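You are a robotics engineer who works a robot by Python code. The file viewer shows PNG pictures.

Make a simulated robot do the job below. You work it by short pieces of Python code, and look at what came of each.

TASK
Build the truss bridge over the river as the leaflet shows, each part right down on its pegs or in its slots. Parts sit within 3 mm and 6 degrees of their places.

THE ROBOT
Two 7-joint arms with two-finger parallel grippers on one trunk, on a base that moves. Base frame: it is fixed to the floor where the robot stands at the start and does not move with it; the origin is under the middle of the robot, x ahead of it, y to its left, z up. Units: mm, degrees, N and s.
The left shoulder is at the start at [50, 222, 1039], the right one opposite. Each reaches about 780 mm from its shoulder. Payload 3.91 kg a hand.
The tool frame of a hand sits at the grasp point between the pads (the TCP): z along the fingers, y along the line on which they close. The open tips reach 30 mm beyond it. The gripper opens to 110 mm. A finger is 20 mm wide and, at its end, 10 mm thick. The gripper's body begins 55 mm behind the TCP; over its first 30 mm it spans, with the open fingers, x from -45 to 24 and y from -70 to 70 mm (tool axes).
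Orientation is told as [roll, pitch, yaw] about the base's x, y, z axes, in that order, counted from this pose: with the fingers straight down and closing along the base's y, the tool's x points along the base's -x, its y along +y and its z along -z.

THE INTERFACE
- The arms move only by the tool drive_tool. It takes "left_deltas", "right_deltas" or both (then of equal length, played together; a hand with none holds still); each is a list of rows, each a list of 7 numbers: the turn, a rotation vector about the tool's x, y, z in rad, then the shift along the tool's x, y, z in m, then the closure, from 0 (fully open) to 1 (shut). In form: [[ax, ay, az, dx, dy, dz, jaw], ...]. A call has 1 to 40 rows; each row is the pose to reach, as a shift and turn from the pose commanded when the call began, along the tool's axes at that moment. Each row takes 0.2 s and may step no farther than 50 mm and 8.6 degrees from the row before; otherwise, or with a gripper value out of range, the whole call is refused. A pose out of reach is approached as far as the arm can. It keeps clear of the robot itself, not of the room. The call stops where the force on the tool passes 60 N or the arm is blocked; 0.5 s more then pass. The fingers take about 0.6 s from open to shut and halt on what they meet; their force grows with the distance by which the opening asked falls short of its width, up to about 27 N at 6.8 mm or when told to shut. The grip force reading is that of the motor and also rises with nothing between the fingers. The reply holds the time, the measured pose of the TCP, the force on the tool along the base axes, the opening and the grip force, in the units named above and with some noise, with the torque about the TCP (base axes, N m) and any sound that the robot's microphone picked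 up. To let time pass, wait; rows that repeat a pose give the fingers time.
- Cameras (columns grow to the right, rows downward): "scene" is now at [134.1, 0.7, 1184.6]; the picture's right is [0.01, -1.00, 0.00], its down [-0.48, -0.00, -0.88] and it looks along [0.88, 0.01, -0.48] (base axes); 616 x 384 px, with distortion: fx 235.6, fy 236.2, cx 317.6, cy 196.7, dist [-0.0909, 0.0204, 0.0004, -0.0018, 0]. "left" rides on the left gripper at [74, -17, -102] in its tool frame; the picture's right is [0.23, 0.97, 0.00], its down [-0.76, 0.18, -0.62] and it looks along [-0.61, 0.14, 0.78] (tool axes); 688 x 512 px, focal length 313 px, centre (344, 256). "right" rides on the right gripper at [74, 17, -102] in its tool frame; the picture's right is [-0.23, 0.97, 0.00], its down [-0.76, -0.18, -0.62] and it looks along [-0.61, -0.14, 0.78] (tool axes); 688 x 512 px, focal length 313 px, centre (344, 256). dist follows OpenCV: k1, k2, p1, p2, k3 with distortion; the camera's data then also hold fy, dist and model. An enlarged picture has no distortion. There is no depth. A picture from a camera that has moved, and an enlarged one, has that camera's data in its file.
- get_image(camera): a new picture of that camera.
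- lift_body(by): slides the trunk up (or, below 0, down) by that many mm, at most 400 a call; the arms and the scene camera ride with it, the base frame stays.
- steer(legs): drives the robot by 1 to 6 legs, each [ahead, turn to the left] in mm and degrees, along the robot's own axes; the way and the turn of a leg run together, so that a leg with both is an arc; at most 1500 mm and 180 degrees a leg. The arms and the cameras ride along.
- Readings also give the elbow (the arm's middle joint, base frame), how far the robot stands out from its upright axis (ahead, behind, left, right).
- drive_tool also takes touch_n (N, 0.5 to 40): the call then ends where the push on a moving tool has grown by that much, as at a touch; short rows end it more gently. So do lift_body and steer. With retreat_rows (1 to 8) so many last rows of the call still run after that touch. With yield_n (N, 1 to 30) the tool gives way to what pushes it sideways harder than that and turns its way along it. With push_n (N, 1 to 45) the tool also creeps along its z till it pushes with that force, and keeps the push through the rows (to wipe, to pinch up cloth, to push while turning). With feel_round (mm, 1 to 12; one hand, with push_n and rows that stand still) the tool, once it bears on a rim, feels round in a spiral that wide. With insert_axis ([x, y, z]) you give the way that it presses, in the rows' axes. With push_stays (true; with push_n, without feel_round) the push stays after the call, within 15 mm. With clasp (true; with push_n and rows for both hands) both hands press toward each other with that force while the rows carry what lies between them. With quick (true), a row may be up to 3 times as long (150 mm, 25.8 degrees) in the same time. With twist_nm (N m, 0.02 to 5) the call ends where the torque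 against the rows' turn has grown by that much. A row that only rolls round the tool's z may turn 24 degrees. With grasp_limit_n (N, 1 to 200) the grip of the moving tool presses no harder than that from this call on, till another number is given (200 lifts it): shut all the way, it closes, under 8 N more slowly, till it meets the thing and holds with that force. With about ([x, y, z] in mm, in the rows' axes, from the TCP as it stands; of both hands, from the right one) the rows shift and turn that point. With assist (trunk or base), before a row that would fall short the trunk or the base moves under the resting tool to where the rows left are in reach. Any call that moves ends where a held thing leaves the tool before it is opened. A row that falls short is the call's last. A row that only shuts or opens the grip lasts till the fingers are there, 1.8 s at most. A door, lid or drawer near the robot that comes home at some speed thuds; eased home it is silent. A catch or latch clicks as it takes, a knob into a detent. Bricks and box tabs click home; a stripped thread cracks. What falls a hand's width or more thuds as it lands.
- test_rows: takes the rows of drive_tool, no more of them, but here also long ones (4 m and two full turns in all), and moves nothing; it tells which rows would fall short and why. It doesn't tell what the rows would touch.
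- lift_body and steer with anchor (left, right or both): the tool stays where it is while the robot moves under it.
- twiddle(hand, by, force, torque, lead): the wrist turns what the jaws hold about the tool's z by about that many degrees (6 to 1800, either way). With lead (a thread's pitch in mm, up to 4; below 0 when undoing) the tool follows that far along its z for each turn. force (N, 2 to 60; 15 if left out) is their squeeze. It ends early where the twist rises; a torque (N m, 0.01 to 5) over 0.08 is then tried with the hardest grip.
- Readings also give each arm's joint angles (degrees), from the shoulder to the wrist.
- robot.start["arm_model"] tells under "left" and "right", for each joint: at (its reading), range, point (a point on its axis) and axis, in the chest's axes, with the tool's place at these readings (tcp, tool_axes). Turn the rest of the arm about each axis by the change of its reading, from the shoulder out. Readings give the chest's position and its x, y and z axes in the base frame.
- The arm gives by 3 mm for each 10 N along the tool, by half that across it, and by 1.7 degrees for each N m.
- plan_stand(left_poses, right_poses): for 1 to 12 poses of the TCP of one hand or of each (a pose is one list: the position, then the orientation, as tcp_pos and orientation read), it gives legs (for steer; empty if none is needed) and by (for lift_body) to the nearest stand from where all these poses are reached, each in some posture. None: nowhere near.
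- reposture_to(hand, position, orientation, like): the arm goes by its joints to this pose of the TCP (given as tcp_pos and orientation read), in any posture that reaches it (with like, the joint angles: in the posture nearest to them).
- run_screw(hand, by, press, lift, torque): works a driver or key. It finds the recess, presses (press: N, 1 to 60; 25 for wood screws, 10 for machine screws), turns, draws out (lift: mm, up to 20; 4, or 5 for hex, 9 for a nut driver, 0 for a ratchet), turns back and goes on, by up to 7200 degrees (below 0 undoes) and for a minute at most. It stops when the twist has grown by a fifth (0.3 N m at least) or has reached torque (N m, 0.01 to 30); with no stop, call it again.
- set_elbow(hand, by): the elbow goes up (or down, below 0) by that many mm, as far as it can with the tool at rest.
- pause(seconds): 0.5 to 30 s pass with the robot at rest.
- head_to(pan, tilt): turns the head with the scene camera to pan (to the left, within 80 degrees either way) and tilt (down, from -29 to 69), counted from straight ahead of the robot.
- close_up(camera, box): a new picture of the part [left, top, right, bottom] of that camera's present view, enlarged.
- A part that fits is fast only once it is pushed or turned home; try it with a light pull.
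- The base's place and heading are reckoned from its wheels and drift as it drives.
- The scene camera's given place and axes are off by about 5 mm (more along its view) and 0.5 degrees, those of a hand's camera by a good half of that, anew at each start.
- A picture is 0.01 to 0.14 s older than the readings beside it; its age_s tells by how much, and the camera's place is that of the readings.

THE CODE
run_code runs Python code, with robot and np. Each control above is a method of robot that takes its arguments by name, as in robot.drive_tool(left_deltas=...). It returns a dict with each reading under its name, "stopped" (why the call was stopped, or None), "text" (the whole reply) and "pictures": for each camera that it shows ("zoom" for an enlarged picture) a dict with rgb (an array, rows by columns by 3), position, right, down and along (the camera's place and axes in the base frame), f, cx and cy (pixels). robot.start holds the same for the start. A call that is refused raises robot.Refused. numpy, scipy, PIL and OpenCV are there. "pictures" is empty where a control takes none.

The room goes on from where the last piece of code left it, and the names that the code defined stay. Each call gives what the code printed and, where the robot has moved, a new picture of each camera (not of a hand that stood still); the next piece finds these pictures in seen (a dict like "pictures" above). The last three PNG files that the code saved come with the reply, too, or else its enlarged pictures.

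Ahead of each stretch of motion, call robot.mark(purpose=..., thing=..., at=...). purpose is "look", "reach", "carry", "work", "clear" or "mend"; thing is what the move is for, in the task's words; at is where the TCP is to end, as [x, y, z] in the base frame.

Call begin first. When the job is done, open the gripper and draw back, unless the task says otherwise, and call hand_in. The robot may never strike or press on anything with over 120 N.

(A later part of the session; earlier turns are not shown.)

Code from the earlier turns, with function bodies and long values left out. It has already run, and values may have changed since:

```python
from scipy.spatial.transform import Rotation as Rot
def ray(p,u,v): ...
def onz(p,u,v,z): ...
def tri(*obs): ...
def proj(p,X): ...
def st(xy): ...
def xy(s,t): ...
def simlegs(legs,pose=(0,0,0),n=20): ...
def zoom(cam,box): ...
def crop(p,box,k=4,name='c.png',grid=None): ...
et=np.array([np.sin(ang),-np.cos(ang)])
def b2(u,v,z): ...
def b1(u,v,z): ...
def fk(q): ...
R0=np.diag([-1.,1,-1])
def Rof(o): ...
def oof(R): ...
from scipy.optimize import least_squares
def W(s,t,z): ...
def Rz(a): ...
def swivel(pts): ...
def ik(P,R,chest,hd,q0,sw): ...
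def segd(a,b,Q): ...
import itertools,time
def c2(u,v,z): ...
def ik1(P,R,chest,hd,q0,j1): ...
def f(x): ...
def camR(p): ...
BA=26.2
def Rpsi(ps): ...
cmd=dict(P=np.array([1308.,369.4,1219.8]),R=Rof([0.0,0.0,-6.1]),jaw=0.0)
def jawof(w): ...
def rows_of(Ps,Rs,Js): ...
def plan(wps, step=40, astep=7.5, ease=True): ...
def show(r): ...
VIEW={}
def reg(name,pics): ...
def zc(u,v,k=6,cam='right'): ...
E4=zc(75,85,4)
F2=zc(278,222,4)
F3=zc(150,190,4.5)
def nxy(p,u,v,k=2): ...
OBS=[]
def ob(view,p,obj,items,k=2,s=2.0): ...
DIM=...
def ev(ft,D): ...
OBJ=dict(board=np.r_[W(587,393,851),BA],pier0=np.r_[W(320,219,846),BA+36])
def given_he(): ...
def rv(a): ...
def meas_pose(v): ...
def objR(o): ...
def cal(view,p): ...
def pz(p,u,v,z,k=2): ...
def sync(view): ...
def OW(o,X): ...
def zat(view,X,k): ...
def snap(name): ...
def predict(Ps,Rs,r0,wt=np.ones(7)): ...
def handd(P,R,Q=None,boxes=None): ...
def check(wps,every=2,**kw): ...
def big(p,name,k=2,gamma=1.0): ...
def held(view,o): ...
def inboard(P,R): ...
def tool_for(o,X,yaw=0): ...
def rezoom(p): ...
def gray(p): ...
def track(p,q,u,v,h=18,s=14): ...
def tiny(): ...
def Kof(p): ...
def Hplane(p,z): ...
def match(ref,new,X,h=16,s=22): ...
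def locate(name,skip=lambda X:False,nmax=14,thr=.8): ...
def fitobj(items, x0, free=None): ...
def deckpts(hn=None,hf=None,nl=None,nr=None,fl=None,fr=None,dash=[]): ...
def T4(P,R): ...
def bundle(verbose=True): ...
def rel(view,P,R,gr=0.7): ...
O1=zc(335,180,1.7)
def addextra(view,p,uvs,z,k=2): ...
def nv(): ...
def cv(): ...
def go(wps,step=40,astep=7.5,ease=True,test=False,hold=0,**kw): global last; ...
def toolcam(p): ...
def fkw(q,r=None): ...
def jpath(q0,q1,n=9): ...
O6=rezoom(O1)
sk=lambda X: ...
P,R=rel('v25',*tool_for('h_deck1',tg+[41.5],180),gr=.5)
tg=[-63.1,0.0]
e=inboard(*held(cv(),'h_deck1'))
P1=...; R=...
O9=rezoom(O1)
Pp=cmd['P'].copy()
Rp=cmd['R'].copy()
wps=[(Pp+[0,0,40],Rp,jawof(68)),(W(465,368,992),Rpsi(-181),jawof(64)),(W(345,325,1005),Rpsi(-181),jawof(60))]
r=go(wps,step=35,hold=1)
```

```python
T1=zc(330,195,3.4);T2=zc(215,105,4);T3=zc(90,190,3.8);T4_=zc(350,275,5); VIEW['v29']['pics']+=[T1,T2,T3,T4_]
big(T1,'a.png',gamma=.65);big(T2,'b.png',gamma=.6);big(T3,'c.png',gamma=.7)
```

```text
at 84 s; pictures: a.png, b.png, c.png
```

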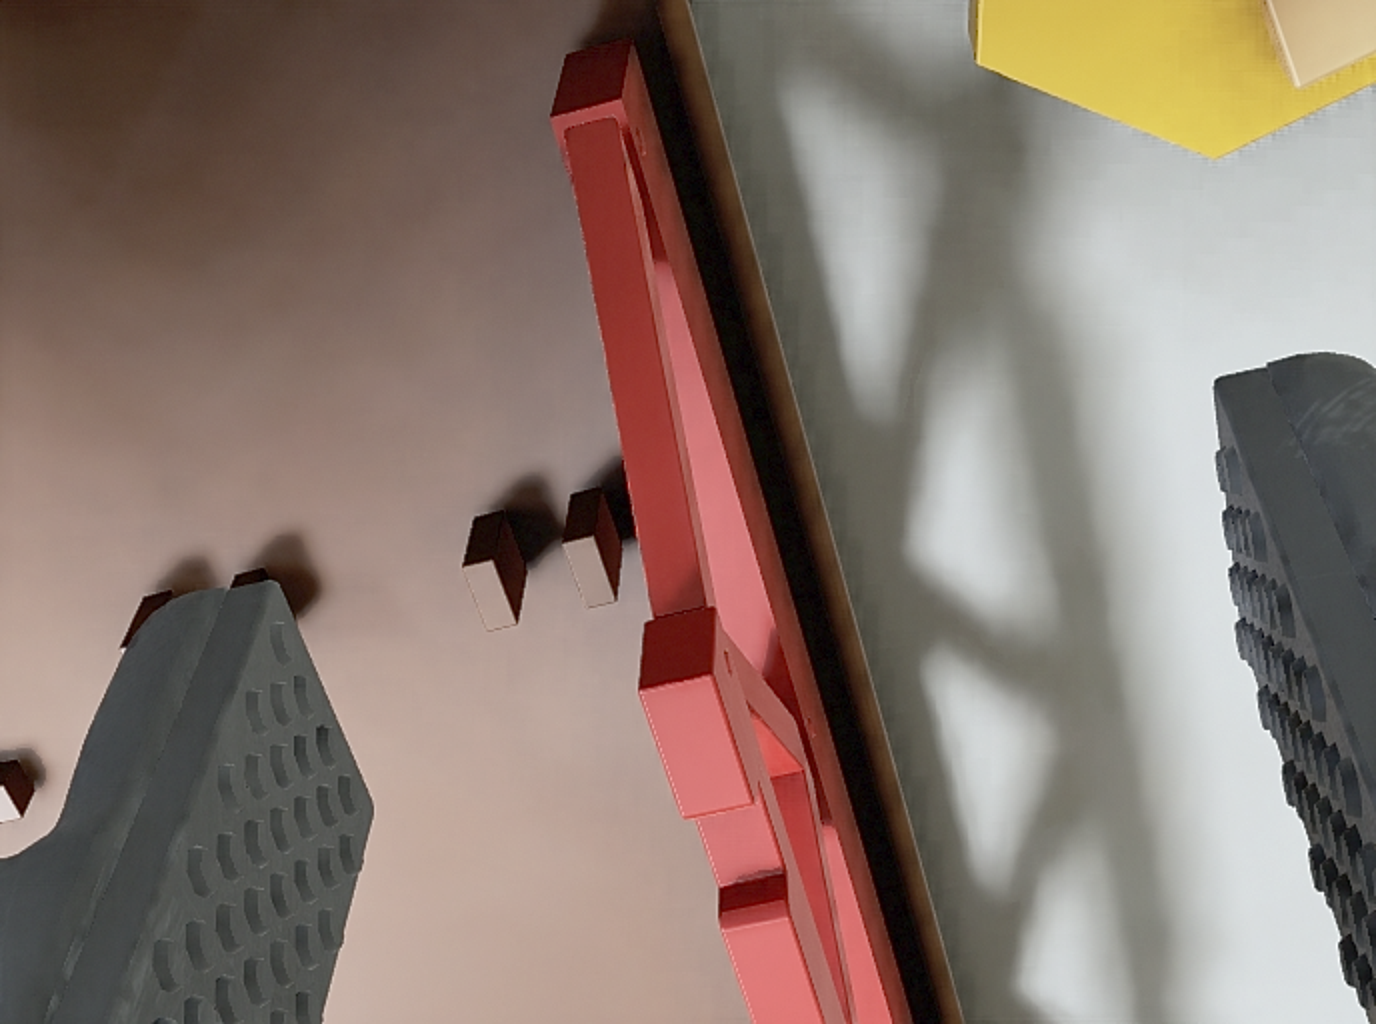

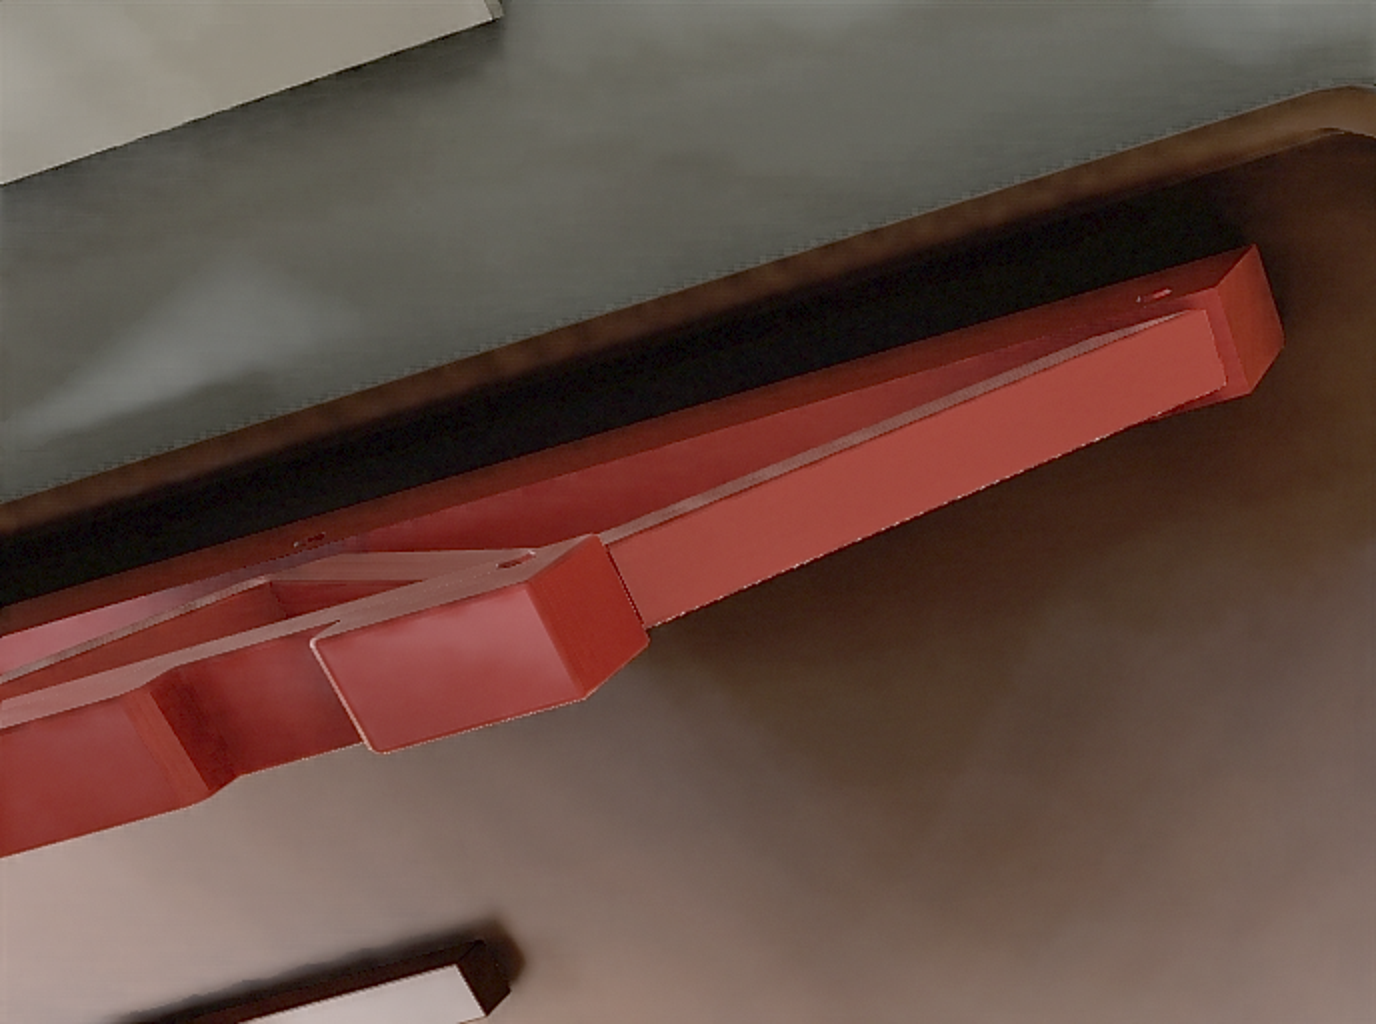

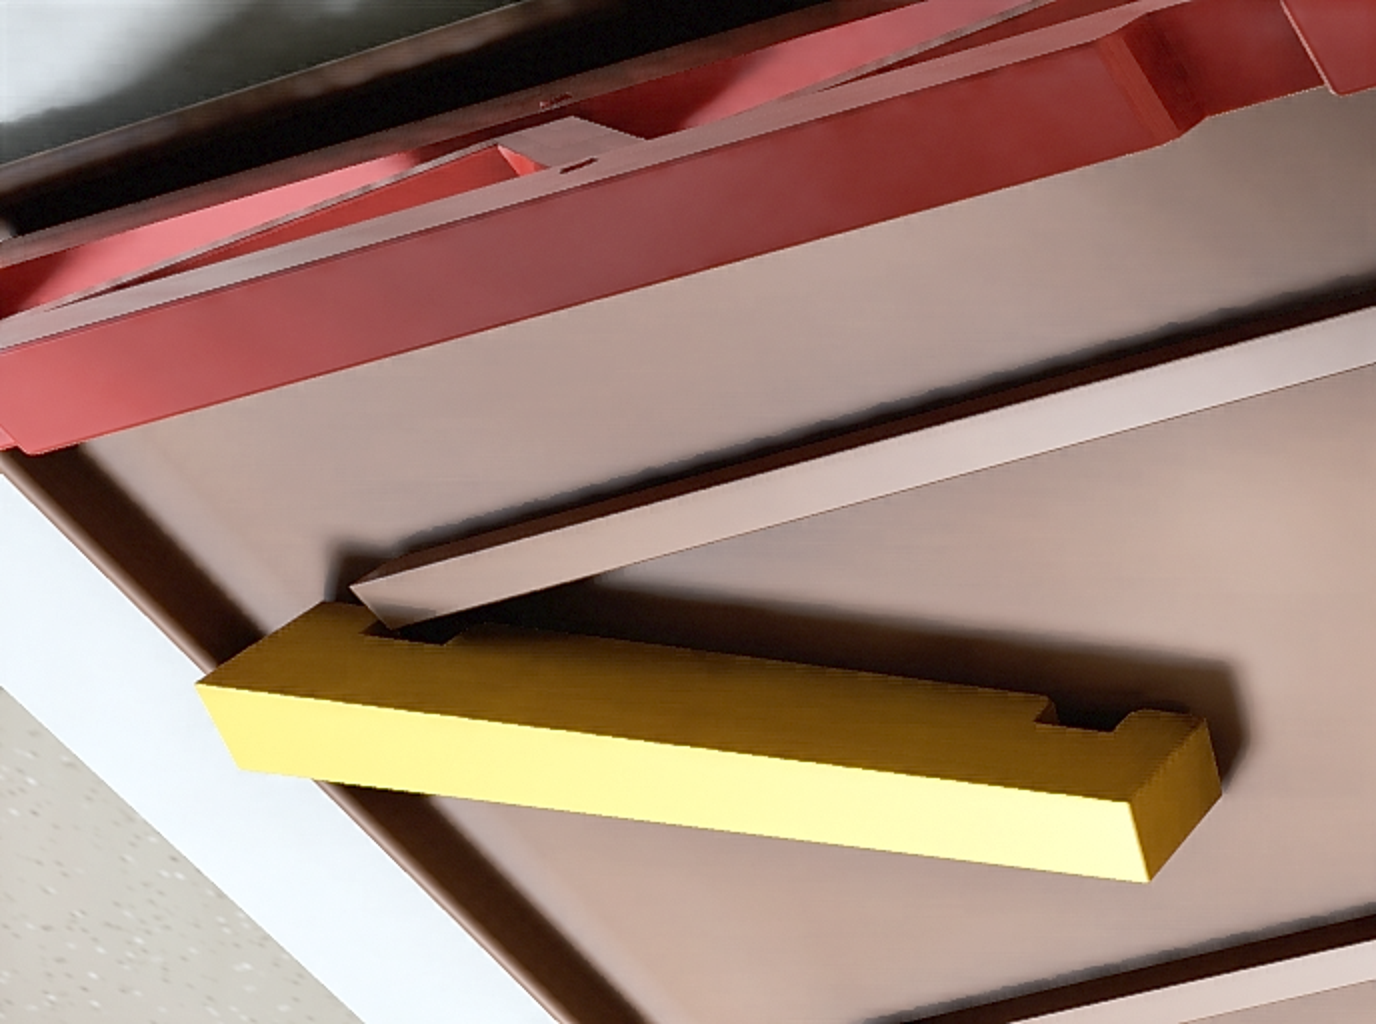

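```python
DIM.update(tl=125,tw=4,tb=22,tz0=65,tz=77,te=83,no=67.5,ni=52.5,bl=50,bw=6,bz=18,bo=42.3,bi=33.3,bn=6)
OBJ['trA']=np.r_[W(388,173,843.8),BA+90]; OBJ['trB']=np.r_[W(224,309,843.8),BA+180]; OBJ['beam2']=np.r_[W(325,92,843.8),BA+65]
def F(s): return tuple(0 if x=='0' else x for x in s.split(','))
def L_(d): return [(F(k),v) for k,v in d.items()]
ob('v29',T2,'trA',L_({'-tl,-tw,0':(1254,243),'-tl,tw,0':(1285,345),'-tl,tw,tb':(1250,394),'-tl,-tw,tb':(1214,290),'-te,-tw,tz':(527,580),'-te,tw,tz':(584,700),'-te,-tw,tz0':(597,533),'-te,tw,tz0':(650,644),'-no,tw,tz':(381,754),'-ni,tw,tz':(192,805)}),s=3.5)
ob('v29',T3,'trA',L_({'ni,tw,tz':(30,457)}),s=5)
ob('v2',F3,'trA',L_({'te,-tw,tz':(117,778),'te,tw,tz':(169,838),'tl,-tw,tb':(99,620),'tl,-tw,0':(213,530),'ni,tw,tz':(425,780),'ni,-tw,tz':(377,714)}),s=3.5)
ob('v2',F2,'trA',L_({'-te,tw,tz':(493,252),'-te,-tw,tz':(466,186),'-no,tw,tz':(358,280)}),s=3.5)
ob('v1',E4,'trA',L_({'-te,tw,tz':(821,716),'-te,-tw,tz':(867,693),'-te,-tw,tz0':(936,665),'-tl,tw,tb':(1281,916),'-tl,-tw,tb':(1325,896)}),s=3.5)
ob('v29',T1,'trB',L_({'-tl,-tw,0':(566,53),'-tl,tw,0':(632,39),'-tl,-tw,tb':(550,116),'-tl,tw,tb':(622,99),'-te,-tw,tz0':(644,621),'-te,tw,tz0':(715,607),'-te,-tw,tz':(638,690),'-te,tw,tz':(714,674),'-no,-tw,tz':(683,820),'-no,tw,tz':(753,806),'-ni,-tw,tz':(720,923),'-ni,tw,tz':(788,910)}),s=3)
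ob('v2',F2,'trB',L_({'-tl,-tw,0':(1028,147),'-tl,-tw,tb':(1017,219),'-tl,tw,tb':(1078,207),'-te,-tw,tz':(1088,690),'-te,tw,tz':(1148,679),'-no,-tw,tz':(1121,791),'-no,tw,tz':(1179,780)}),s=3)
ob('v29',T3,'beam2',L_({'bl,-bw,bz':(196,684),'bl,bw,bz':(240,768),'-bl,-bw,bz':(1129,802),'-bl,bw,bz':(1149,882),'-bl,-bw,0':(1203,715),'-bl,bw,0':(1222,793),'bl,-bw,0':(325,601),'-bo,-bw,bn':(1113,731),'-bi,-bw,bn':(1033,722),'bi,-bw,bn':(444,645),'bo,-bw,bn':(360,634)}),s=3)
ob('v2',F3,'beam2',L_({'bl,-bw,bz':(344,903),'bl,bw,bz':(366,970),'bl,-bw,0':(428,822)}),s=3)
ob('v29',T2,'pt',[('foot',(495,21))],s=5)
OBJ_keep={'h_deck1':OBJ.pop('h_deck1')}
t0=time.time();bundle();print(time.time()-t0)
```

```text
rms 0.47 HE [-2.65  0.85  5.16 -0.09  0.02 -0.02] sd [0.3  0.22 0.49 0.05 0.06 0.07] th [ 71.45  17.76 -97.13]
  bad ('v1', 'board', ('-xo', 'wa', 'H2-.3')) [-2.02  1.16]
{'L': 159.7, 'Wd': 71.7, 'xo': 158.0, 'xi': 126.1, 'wr': 28.0, 'wa': 49.9, 'xl': 104.3, 'H1': 28.0, 'H2': 36.3, 'xp': 116.1, 'Hp': 35.2, 'yp': 24.0, 'hp': 10.2, 'pw': 18.9, 'pp': 10.0, 'ps': 32.1, 'fo': 0.9, 'H0': 12.6, 'ys1': 33.3, 'ys2': 42.4, 'dz': 7.5, 'dr': 11.5, 'dl': 62.2, 'dw': 27.9, 'd1': 9.0, 'd2': 21.1, 'd3': 39.0, 'px': -0.7, 'py': 0.0, 'tl': 124.8, 'tw': 3.9, 'tb': 22.9, 'tz0': 61.4, 'tz': 74.8, 'te': 83.6, 'no': 67.2, 'ni': 52.5, 'bl': 50.7, 'bw': 5.8, 'bz': 19.7, 'bo': 42.6, 'bi': 33.4, 'bn': 6.0}
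v29 [ 0.12  0.06  0.16 -0.02 -0.03  0.01]
v3 [ 0.25 -0.38 -0.17 -0.01  0.   -0.01]
v5 [-0.04 -0.01 -0.29 -0.01 -0.01 -0.05]
v8 [ 0.28  0.39 -0.46 -0.01 -0.   -0.02]
board (array([590.49, 391.51]), np.float64(849.76), np.float64(-1.64), array([], dtype=float64)) sd [0.25 0.24 0.62 0.07]
pier0 (array([323.12, 221.79]), np.float64(843.87), np.float64(35.59), array([], dtype=float64)) sd [0.42 0.32 0.73 0.14]
pier1 (array([541.72, 389.58]), np.float64(849.27), np.float64(4.13), array([], dtype=float64)) sd [0.3  0.27 0.81 0.14]
h_pier [ -0.45   0.05 -34.84 -89.98   0.03   0.04] sd [0.31 0.33 0.71 0.25 0.38 0.45]
deck2 (array([227.73, 227.75]), np.float64(844.29), np.float64(90.99), array([], dtype=float64)) sd [0.5  0.4  1.   0.14]
h_deck2 [ -0.57   0.05 -29.78  -0.14   0.08   0.12] sd [0.33 0.21 0.95 0.14 0.76 0.36]
trA (array([388.95, 172.81]), np.float64(845.76), np.float64(89.89), array([], dtype=float64)) sd [0.48 0.4  0.97 0.09]
trB (array([226.6 , 309.06]), np.float64(845.56), np.float64(180.35), array([], dtype=float64)) sd [0.82 0.5  1.28 0.2 ]
beam2 (array([323.  ,  89.13]), np.float64(845.12), np.float64(66.86), array([], dtype=float64)) sd [1.39 1.08 1.78 0.18]
trAtop [384.47 256.02] 919.6
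trAtop2 [392.77 256.43] 921.1
foot [423.94 239.65] 843.0
dash1b [227.06 236.69] 851.6
dash1 [228.69 219.17] 853.2
1.3281996250152588
at 84 s; pictures: none, as the robot has not moved
```

```python
G=OW('trB',[0,0,0]); G[2]=915; psi=OBJ['trB'][3]-BA-360
r=go([(W(250,311,975),Rpsi(psi),jawof(40)),(G+[0,0,42],Rpsi(psi),jawof(34))],step=30,hold=1); snap(nv()); print(cv())
U1=zc(310,130,2.2);U2=zc(355,265,4); VIEW[cv()]['pics']+=[U1,U2]; big(U1,'a.png',gamma=.65);big(U2,'b.png',gamma=.65)
```

```text
stop: None | t 85.7 | tcp [227.64 309.73] 957.8 ori [0.2, -0.1, -153.3] psi -179.5 | err [ 1.23 -0.14  0.8 ] | F [-0.6, -0.3, -0.3] T [0.03, 0.05, -0.03] | w 33.6 0.1
   q [93.3, 123.5, -108.1, 73.0, -87.4, 74.6, -83.3] elbow [213.07  29.95] 1223.7 chest [845.6, 643.0, 1237.0] forearm-leaflet 207
    ["right joints allow a turn about the tool's z of: [250.0, -80.0]"]
v30
at 86 s; pictures: scene, right, a.png, b.png
```

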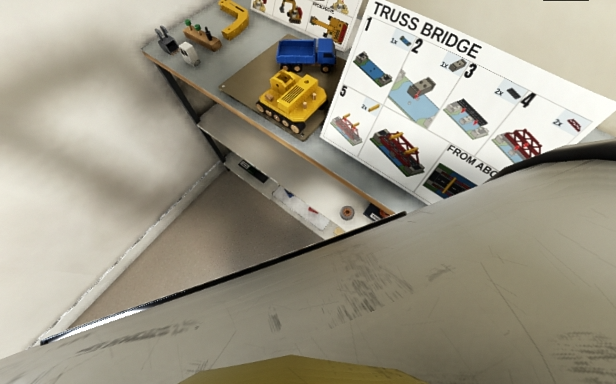

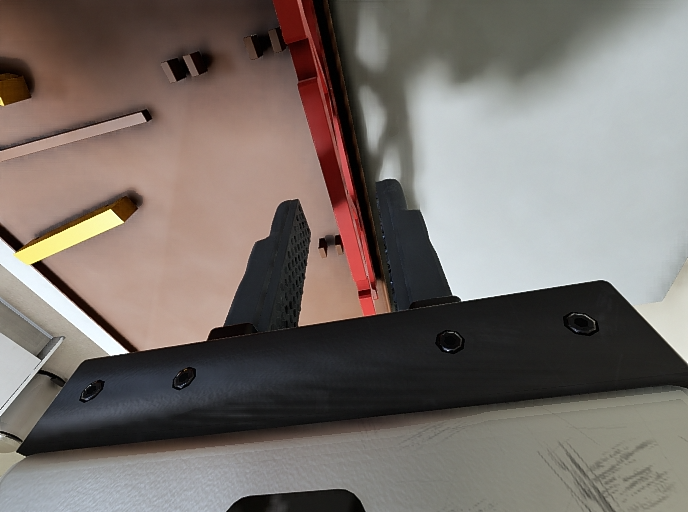

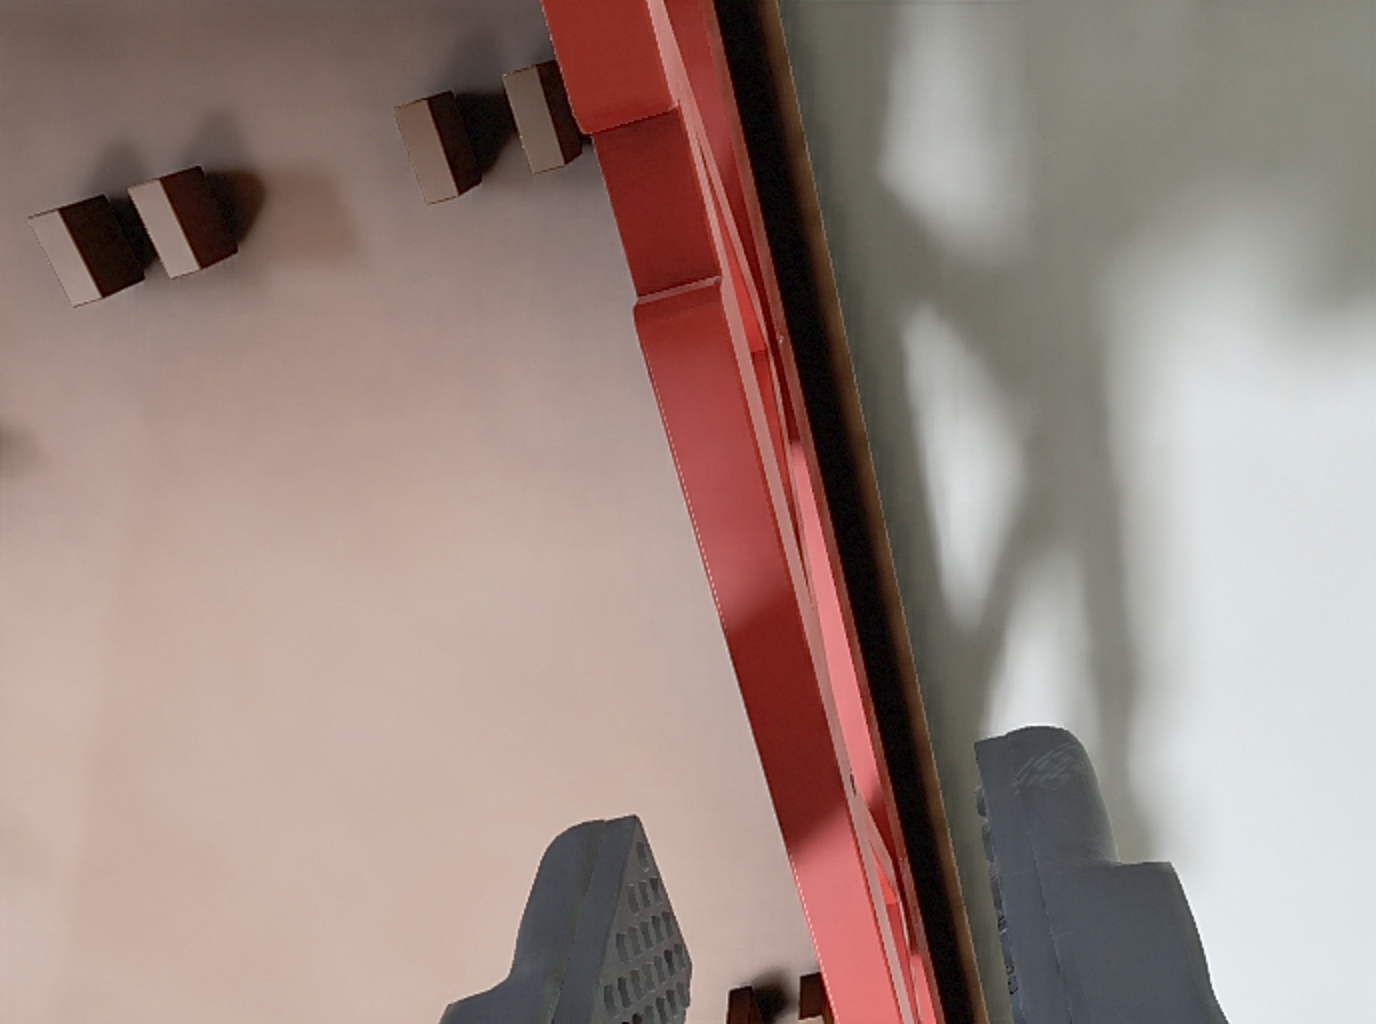

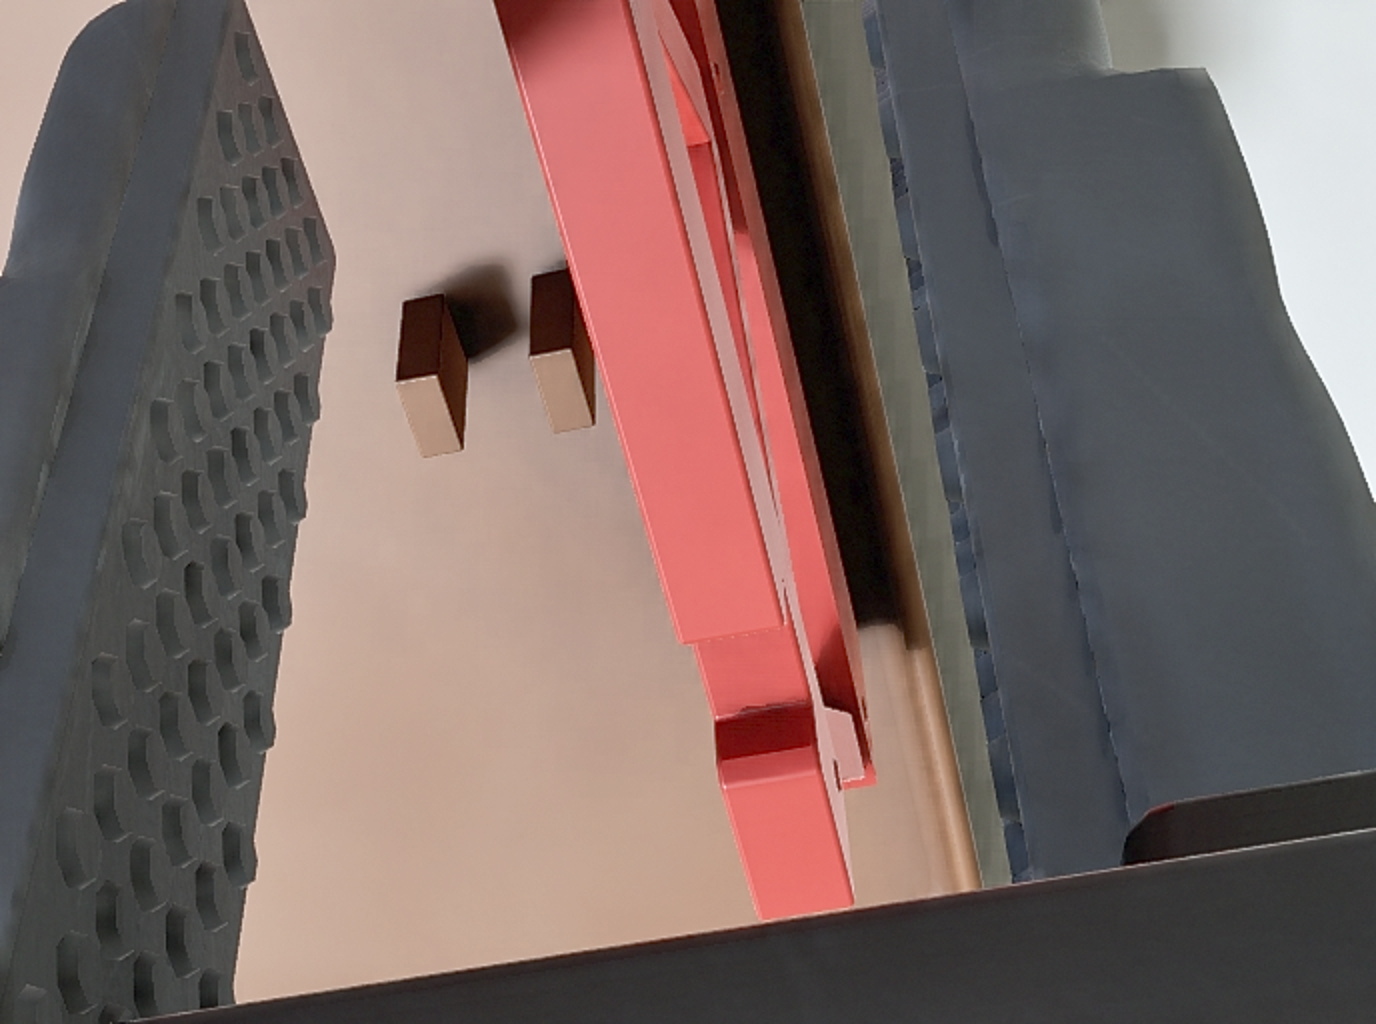

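```python
DIM.update(nf=66.3,nz=68)
ob('v30',U2,'trB',L_({'ni,-tw,tz':(679,643),'ni,tw,tz':(786,628),'no,-tw,tz':(721,788),'no,tw,tz':(822,774),'te,-tw,tz':(760,921),'te,tw,tz':(855,906),'tl,tw,tb':(877,785),'no-1.2,-tw,nz':(714,718),'no-1.2,tw,nz':(812,702)}),s=3.5)
ob('v30',U1,'trB',L_({'-ni,-tw,tz':(635,324),'-ni,tw,tz':(722,301)}),s=3.5)
U3=zc(78,228,4.4); VIEW['v30']['pics'].append(U3)
bundle(False); print(st(OBJ['trB']),OBJ['trB'][2],OBJ['trB'][3]-BA,{k:round(float(DIM[k]),1) for k in ('tl','tw','tb','tz','te','no','ni','nz')})
G=OW('trB',[0,0,0]); G[2]=914; psi=OBJ['trB'][3]-BA-360
P,R=rel('v30',G,Rpsi(psi),gr=.5)
r=go([(P,R,jawof(22))],step=14,hold=1); snap(nv())
Pm,Rm=meas_pose(VIEW[cv()]); d=objR(OBJ['trB']).T@(Pm-G); print('off in truss axes',d,oof(Rm))
U4=zc(310,130,2.2); VIEW[cv()]['pics'].append(U4); big(U4,'a.png',gamma=.65); big(U3,'b.png')
```

```text
rms 0.47 HE [-2.65  0.84  5.16 -0.09  0.03 -0.03] sd [0.29 0.21 0.48 0.05 0.05 0.06] th [ 71.42  17.76 -97.11]
  bad ('v1', 'board', ('-xo', 'wa', 'H2-.3')) [-2.01  1.15]
[226.63 309.16] 845.7504773824309 180.3743960342202 {'tl': 124.8, 'tw': 3.9, 'tb': 23.0, 'tz': 74.8, 'te': 83.6, 'no': 67.4, 'ni': 52.4, 'nz': 68.6}
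stop: None | t 87.3 | tcp [225.86 310.41] 912.0 ori [0.0, 0.1, -153.3] psi -179.5 | err [ 0.68 -1.99 -1.63] | F [0.5, 0.0, 0.3] T [0.01, -0.01, 0.03] | w 23.2 0.1
   q [100.2, 121.4, -119.2, 68.3, -87.2, 69.1, -85.0] elbow [220.37  38.22] 1206.1 chest [845.8, 643.8, 1239.5] forearm-leaflet 199
    ["right joints allow a turn about the tool's z of: [260.0, -80.0]"]
off in truss axes [ 1.    1.12 -1.73] [  -0.1     0.08 -153.28]
at 87 s; pictures: scene, right, a.png, b.png
```

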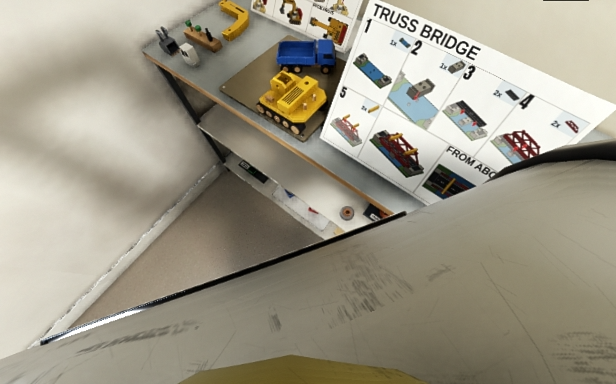

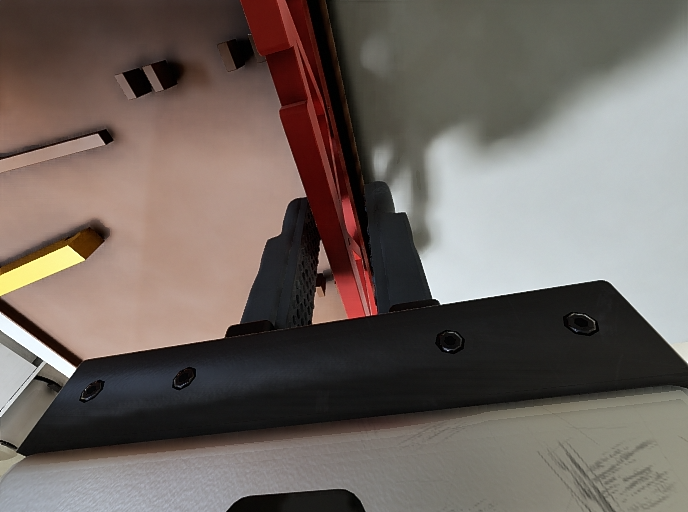

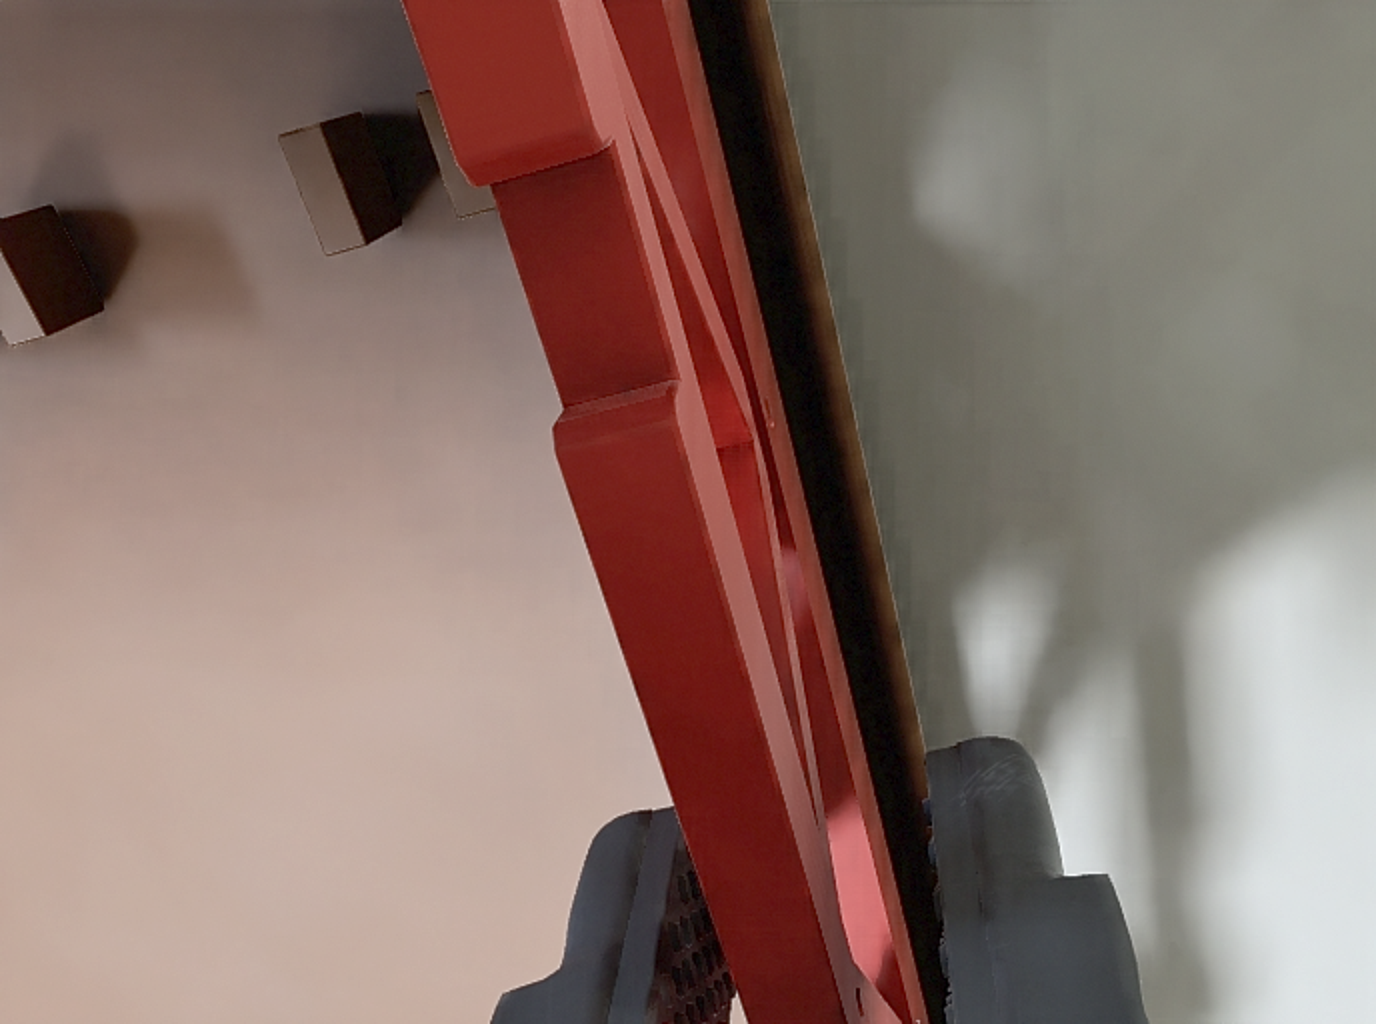

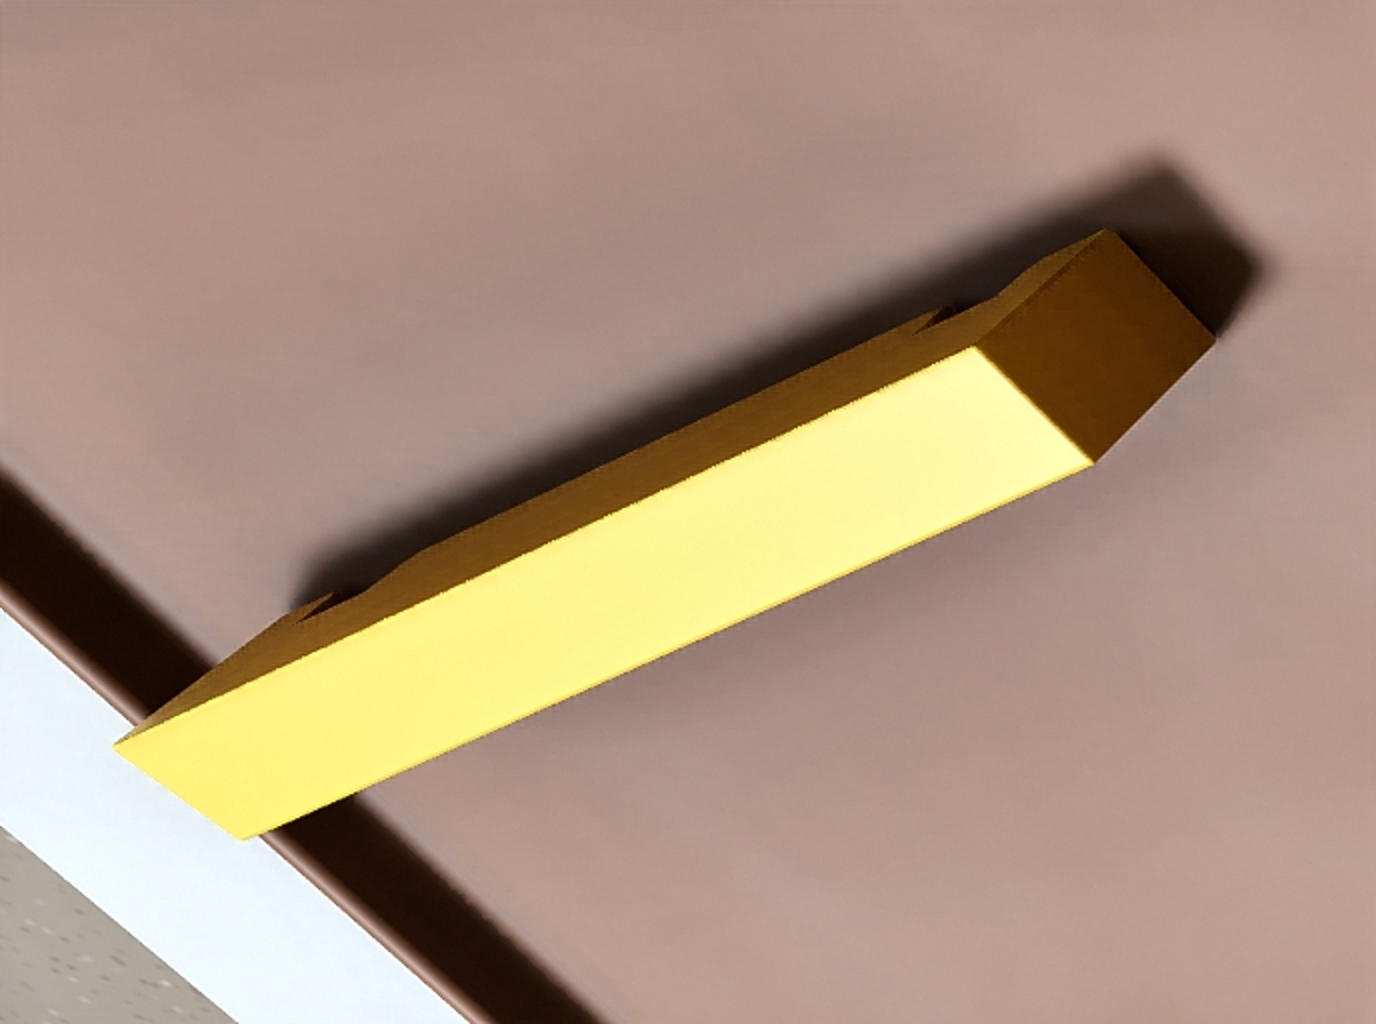

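```python
Pg=cmd['P']-np.r_[0.8*et,0]; Rg=cmd['R'].copy()
r=go([(Pg,Rg,1)],ease=False); snap(nv()); U5=rezoom(U4); VIEW[cv()]['pics'].append(U5); vg=cv()
robot.mark(purpose='carry',thing='the first truss',at=list(OW('board',[0,-37.85,81])))
r=go([(Pg+[0,0,25],Rg,1)],step=10); snap(nv()); U6=rezoom(U4); U7=zc(350,265,4); VIEW[cv()]['pics']+=[U6,U7]; print(vg,cv())
for uv in [(275,80),(315,205),(400,440)]: print(track(U5,U6,*uv,h=22))
big(U6,'a.png',gamma=.6);big(U7,'b.png',gamma=.6)
```

```text
stop: None | t 87.9 | tcp [224.95 308.4 ] 912.8 ori [0.0, 0.1, -153.3] psi -179.5 | err [-0.67 -1.31 -0.83] | F [-0.7, 0.2, 0.0] T [0.0, -0.01, -0.02] | w 7.6 27.3
   q [100.0, 121.6, -119.1, 68.5, -87.2, 69.1, -85.1] elbow [218.12  37.12] 1205.0 chest [845.7, 643.8, 1239.5] forearm-leaflet 200
    ["right joints allow a turn about the tool's z of: [260.0, -80.0]"]
stop: None | t 89.2 | tcp [226.17 309.78] 939.0 ori [0.0, 0.1, -153.3] psi -179.5 | err [ 1.03 -2.01  0.37] | F [0.3, -0.8, -1.4] T [0.0, -0.01, 0.0] | w 7.5 27.0
   q [96.2, 122.7, -112.9, 71.1, -87.3, 72.3, -84.1] elbow [217.08  34.71] 1216.8 chest [845.8, 643.7, 1239.5] forearm-leaflet 204
    ["right joints allow a turn about the tool's z of: [260.0, -80.0]"]
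v32 v33
[ 0.11 -0.04  0.99]
[-0.2  -0.19  0.97]
[-0.1   0.46  0.99]
at 89 s; pictures: scene, right, a.png, b.png
```

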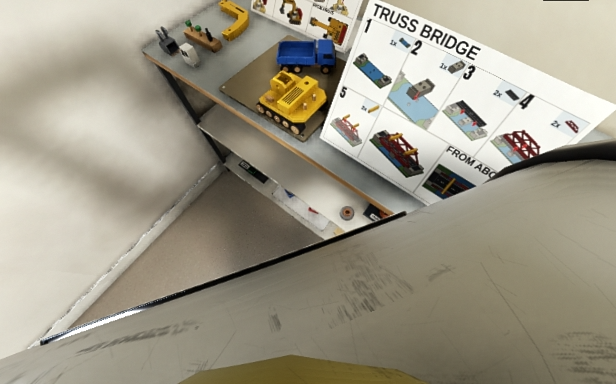

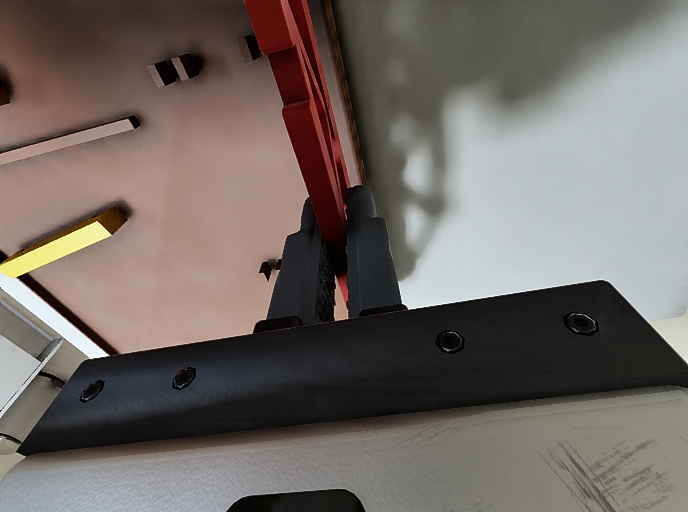

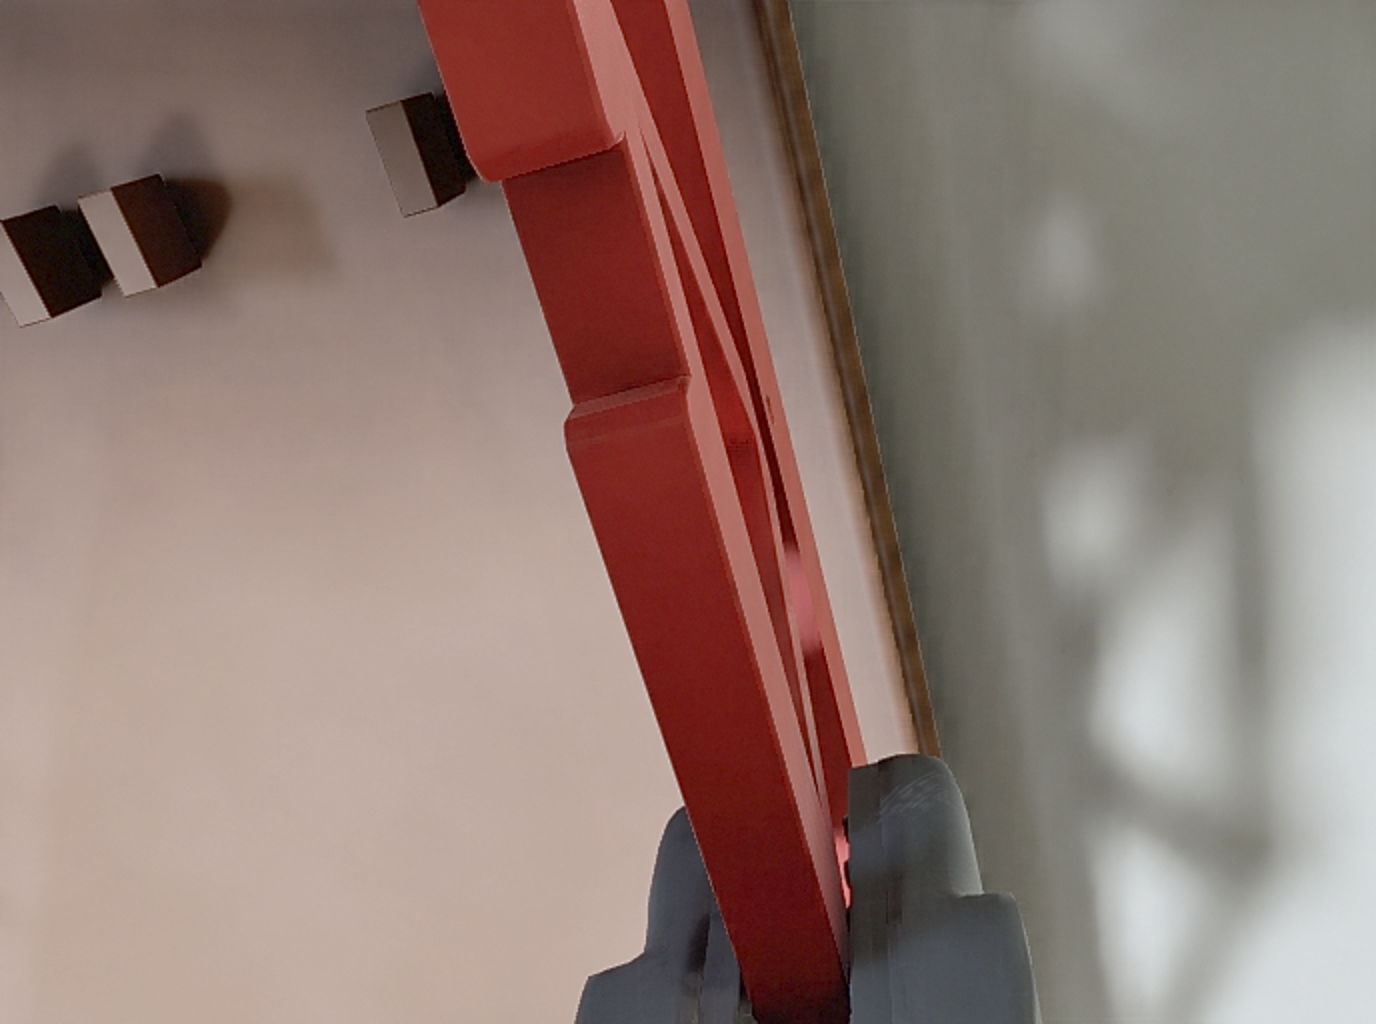

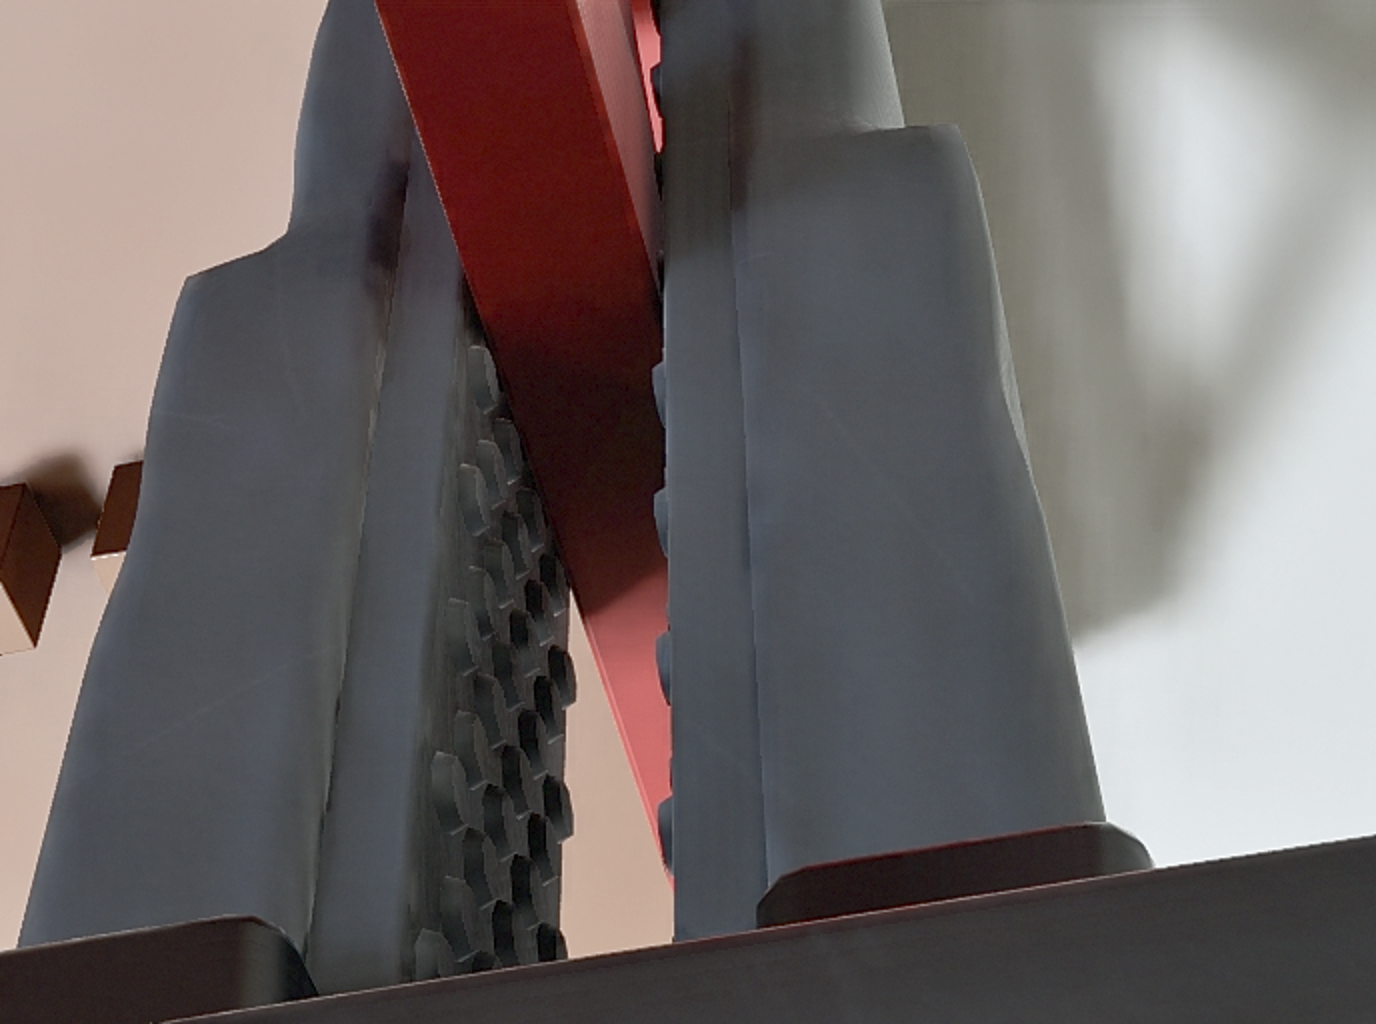

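```python
def fitgen(pts,lines,x0,free):
    x0=np.array(x0,float)
    def f(y):
        x=x0.copy();x[free]=y; w=lambda ft:objR(x)@ev(F(ft),dict(DIM))+x[:3]
        res=[proj(p,w(ft))[0]*2-uv for p,ft,uv in pts]
        for p,fa,fb,uvs in lines:
            a=proj(p,w(fa))[0]*2;b=proj(p,w(fb))[0]*2;n=np.array([a[1]-b[1],b[0]-a[0]]);n/=np.linalg.norm(n); res.append((np.array(uvs)-a)@n)
        return np.concatenate(res)
    s=least_squares(f,x0[free]); x=x0.copy();x[free]=s.x; print('fit res',s.fun.round(1)); return x
u6=toolcam(U6);u7=toolcam(U7)
Pm,Rm=meas_pose(VIEW['v32']); Rr=(Rm@R0).T@objR(OBJ['trB']); print((Rm@R0).T@(OBJ['trB'][:3]-Pm),Rot.from_matrix(Rr).as_rotvec(degrees=True))
HB=fitgen([(u6,'-ni,-tw,tz',(567,451)),(u6,'-ni,tw,tz',(689,416)),(u6,'-ni-1.2,-tw,nz',(576,405)),(u6,'-ni-1.2,tw,nz',(690,375))],
 [(u6,'-ni,-tw,tz','ni,-tw,tz',[(419,0),(752,1005)]),(u7,'-ni,-tw,tz','ni,-tw,tz',[(375,0),(660,840)]),(u6,'-ni,tw,tz','ni,tw,tz',[(577,0),(841,950)]),(u6,'-ni,tw,0','ni,tw,0',[(689,0),(868,760)])],[0,0,-67,0,0,0],[0,1,3,4]); print(HB)
OBJ['h_trB']=HB.copy(); OBJ['h_trB'][3]*=.5
tg=[0,-37.85]
P,R=tool_for('h_trB',tg+[48],180); print(oof(R))
wps=[(W(250,375,972),Rg,1),(W(400,422,982),R,1),(W(560,428,975),R,1),(P,R,1)]
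check(wps+[(P-[0,0,35],R,1)],every=4,step=28); go(wps,test=True,step=28)
```

```text
[ -1.63   0.5  -67.09] [ 0.04 -0.08 -0.12]
fit res [ 0.7 -1.3  2.   2.  -1.  -0.6  2.6 -1.4 -1.6  1.4  1.9 -1.9 -2.2 -1.9 -0.8  0.7]
[ -0.48  -0.18 -67.     0.    -0.55   0.  ]
[   0.55    0.   -155.44]
[228. 322.] 946.0 [  97.  120. -112.   67.  -87.   74.  -85.] elbow [222.  45.] 1217.0 upper/fore/hand [253. 203. 152.]
[279. 394.] 977.0 [  99.  104. -113.   51.  -83.   78.  -85.] elbow [276. 111.] 1223.0 upper/fore/hand [195. 169. 176.]
[395. 422.] 982.0 [  99.   92. -115.   53.  -81.   77.  -70.] elbow [325. 146.] 1232.0 upper/fore/hand [158. 130. 160.]
[504. 426.] 979.0 [  97.   80. -116.   54.  -77.   75.  -58.] elbow [382. 172.] 1239.0 upper/fore/hand [132. 116. 163.]
[589. 429.] 947.0 [  88.   65. -116.   43.  -70.   70.  -55.] elbow [456. 187.] 1225.0 upper/fore/hand [111. 103. 173.]
[589. 429.] 930.0 [  85.   63. -115.   41.  -68.   68.  -57.] elbow [462. 186.] 1217.0 upper/fore/hand [103.  94. 180.]
min [103.  94. 152.]
17 every row is in reach
at 89 s; pictures: scene
```

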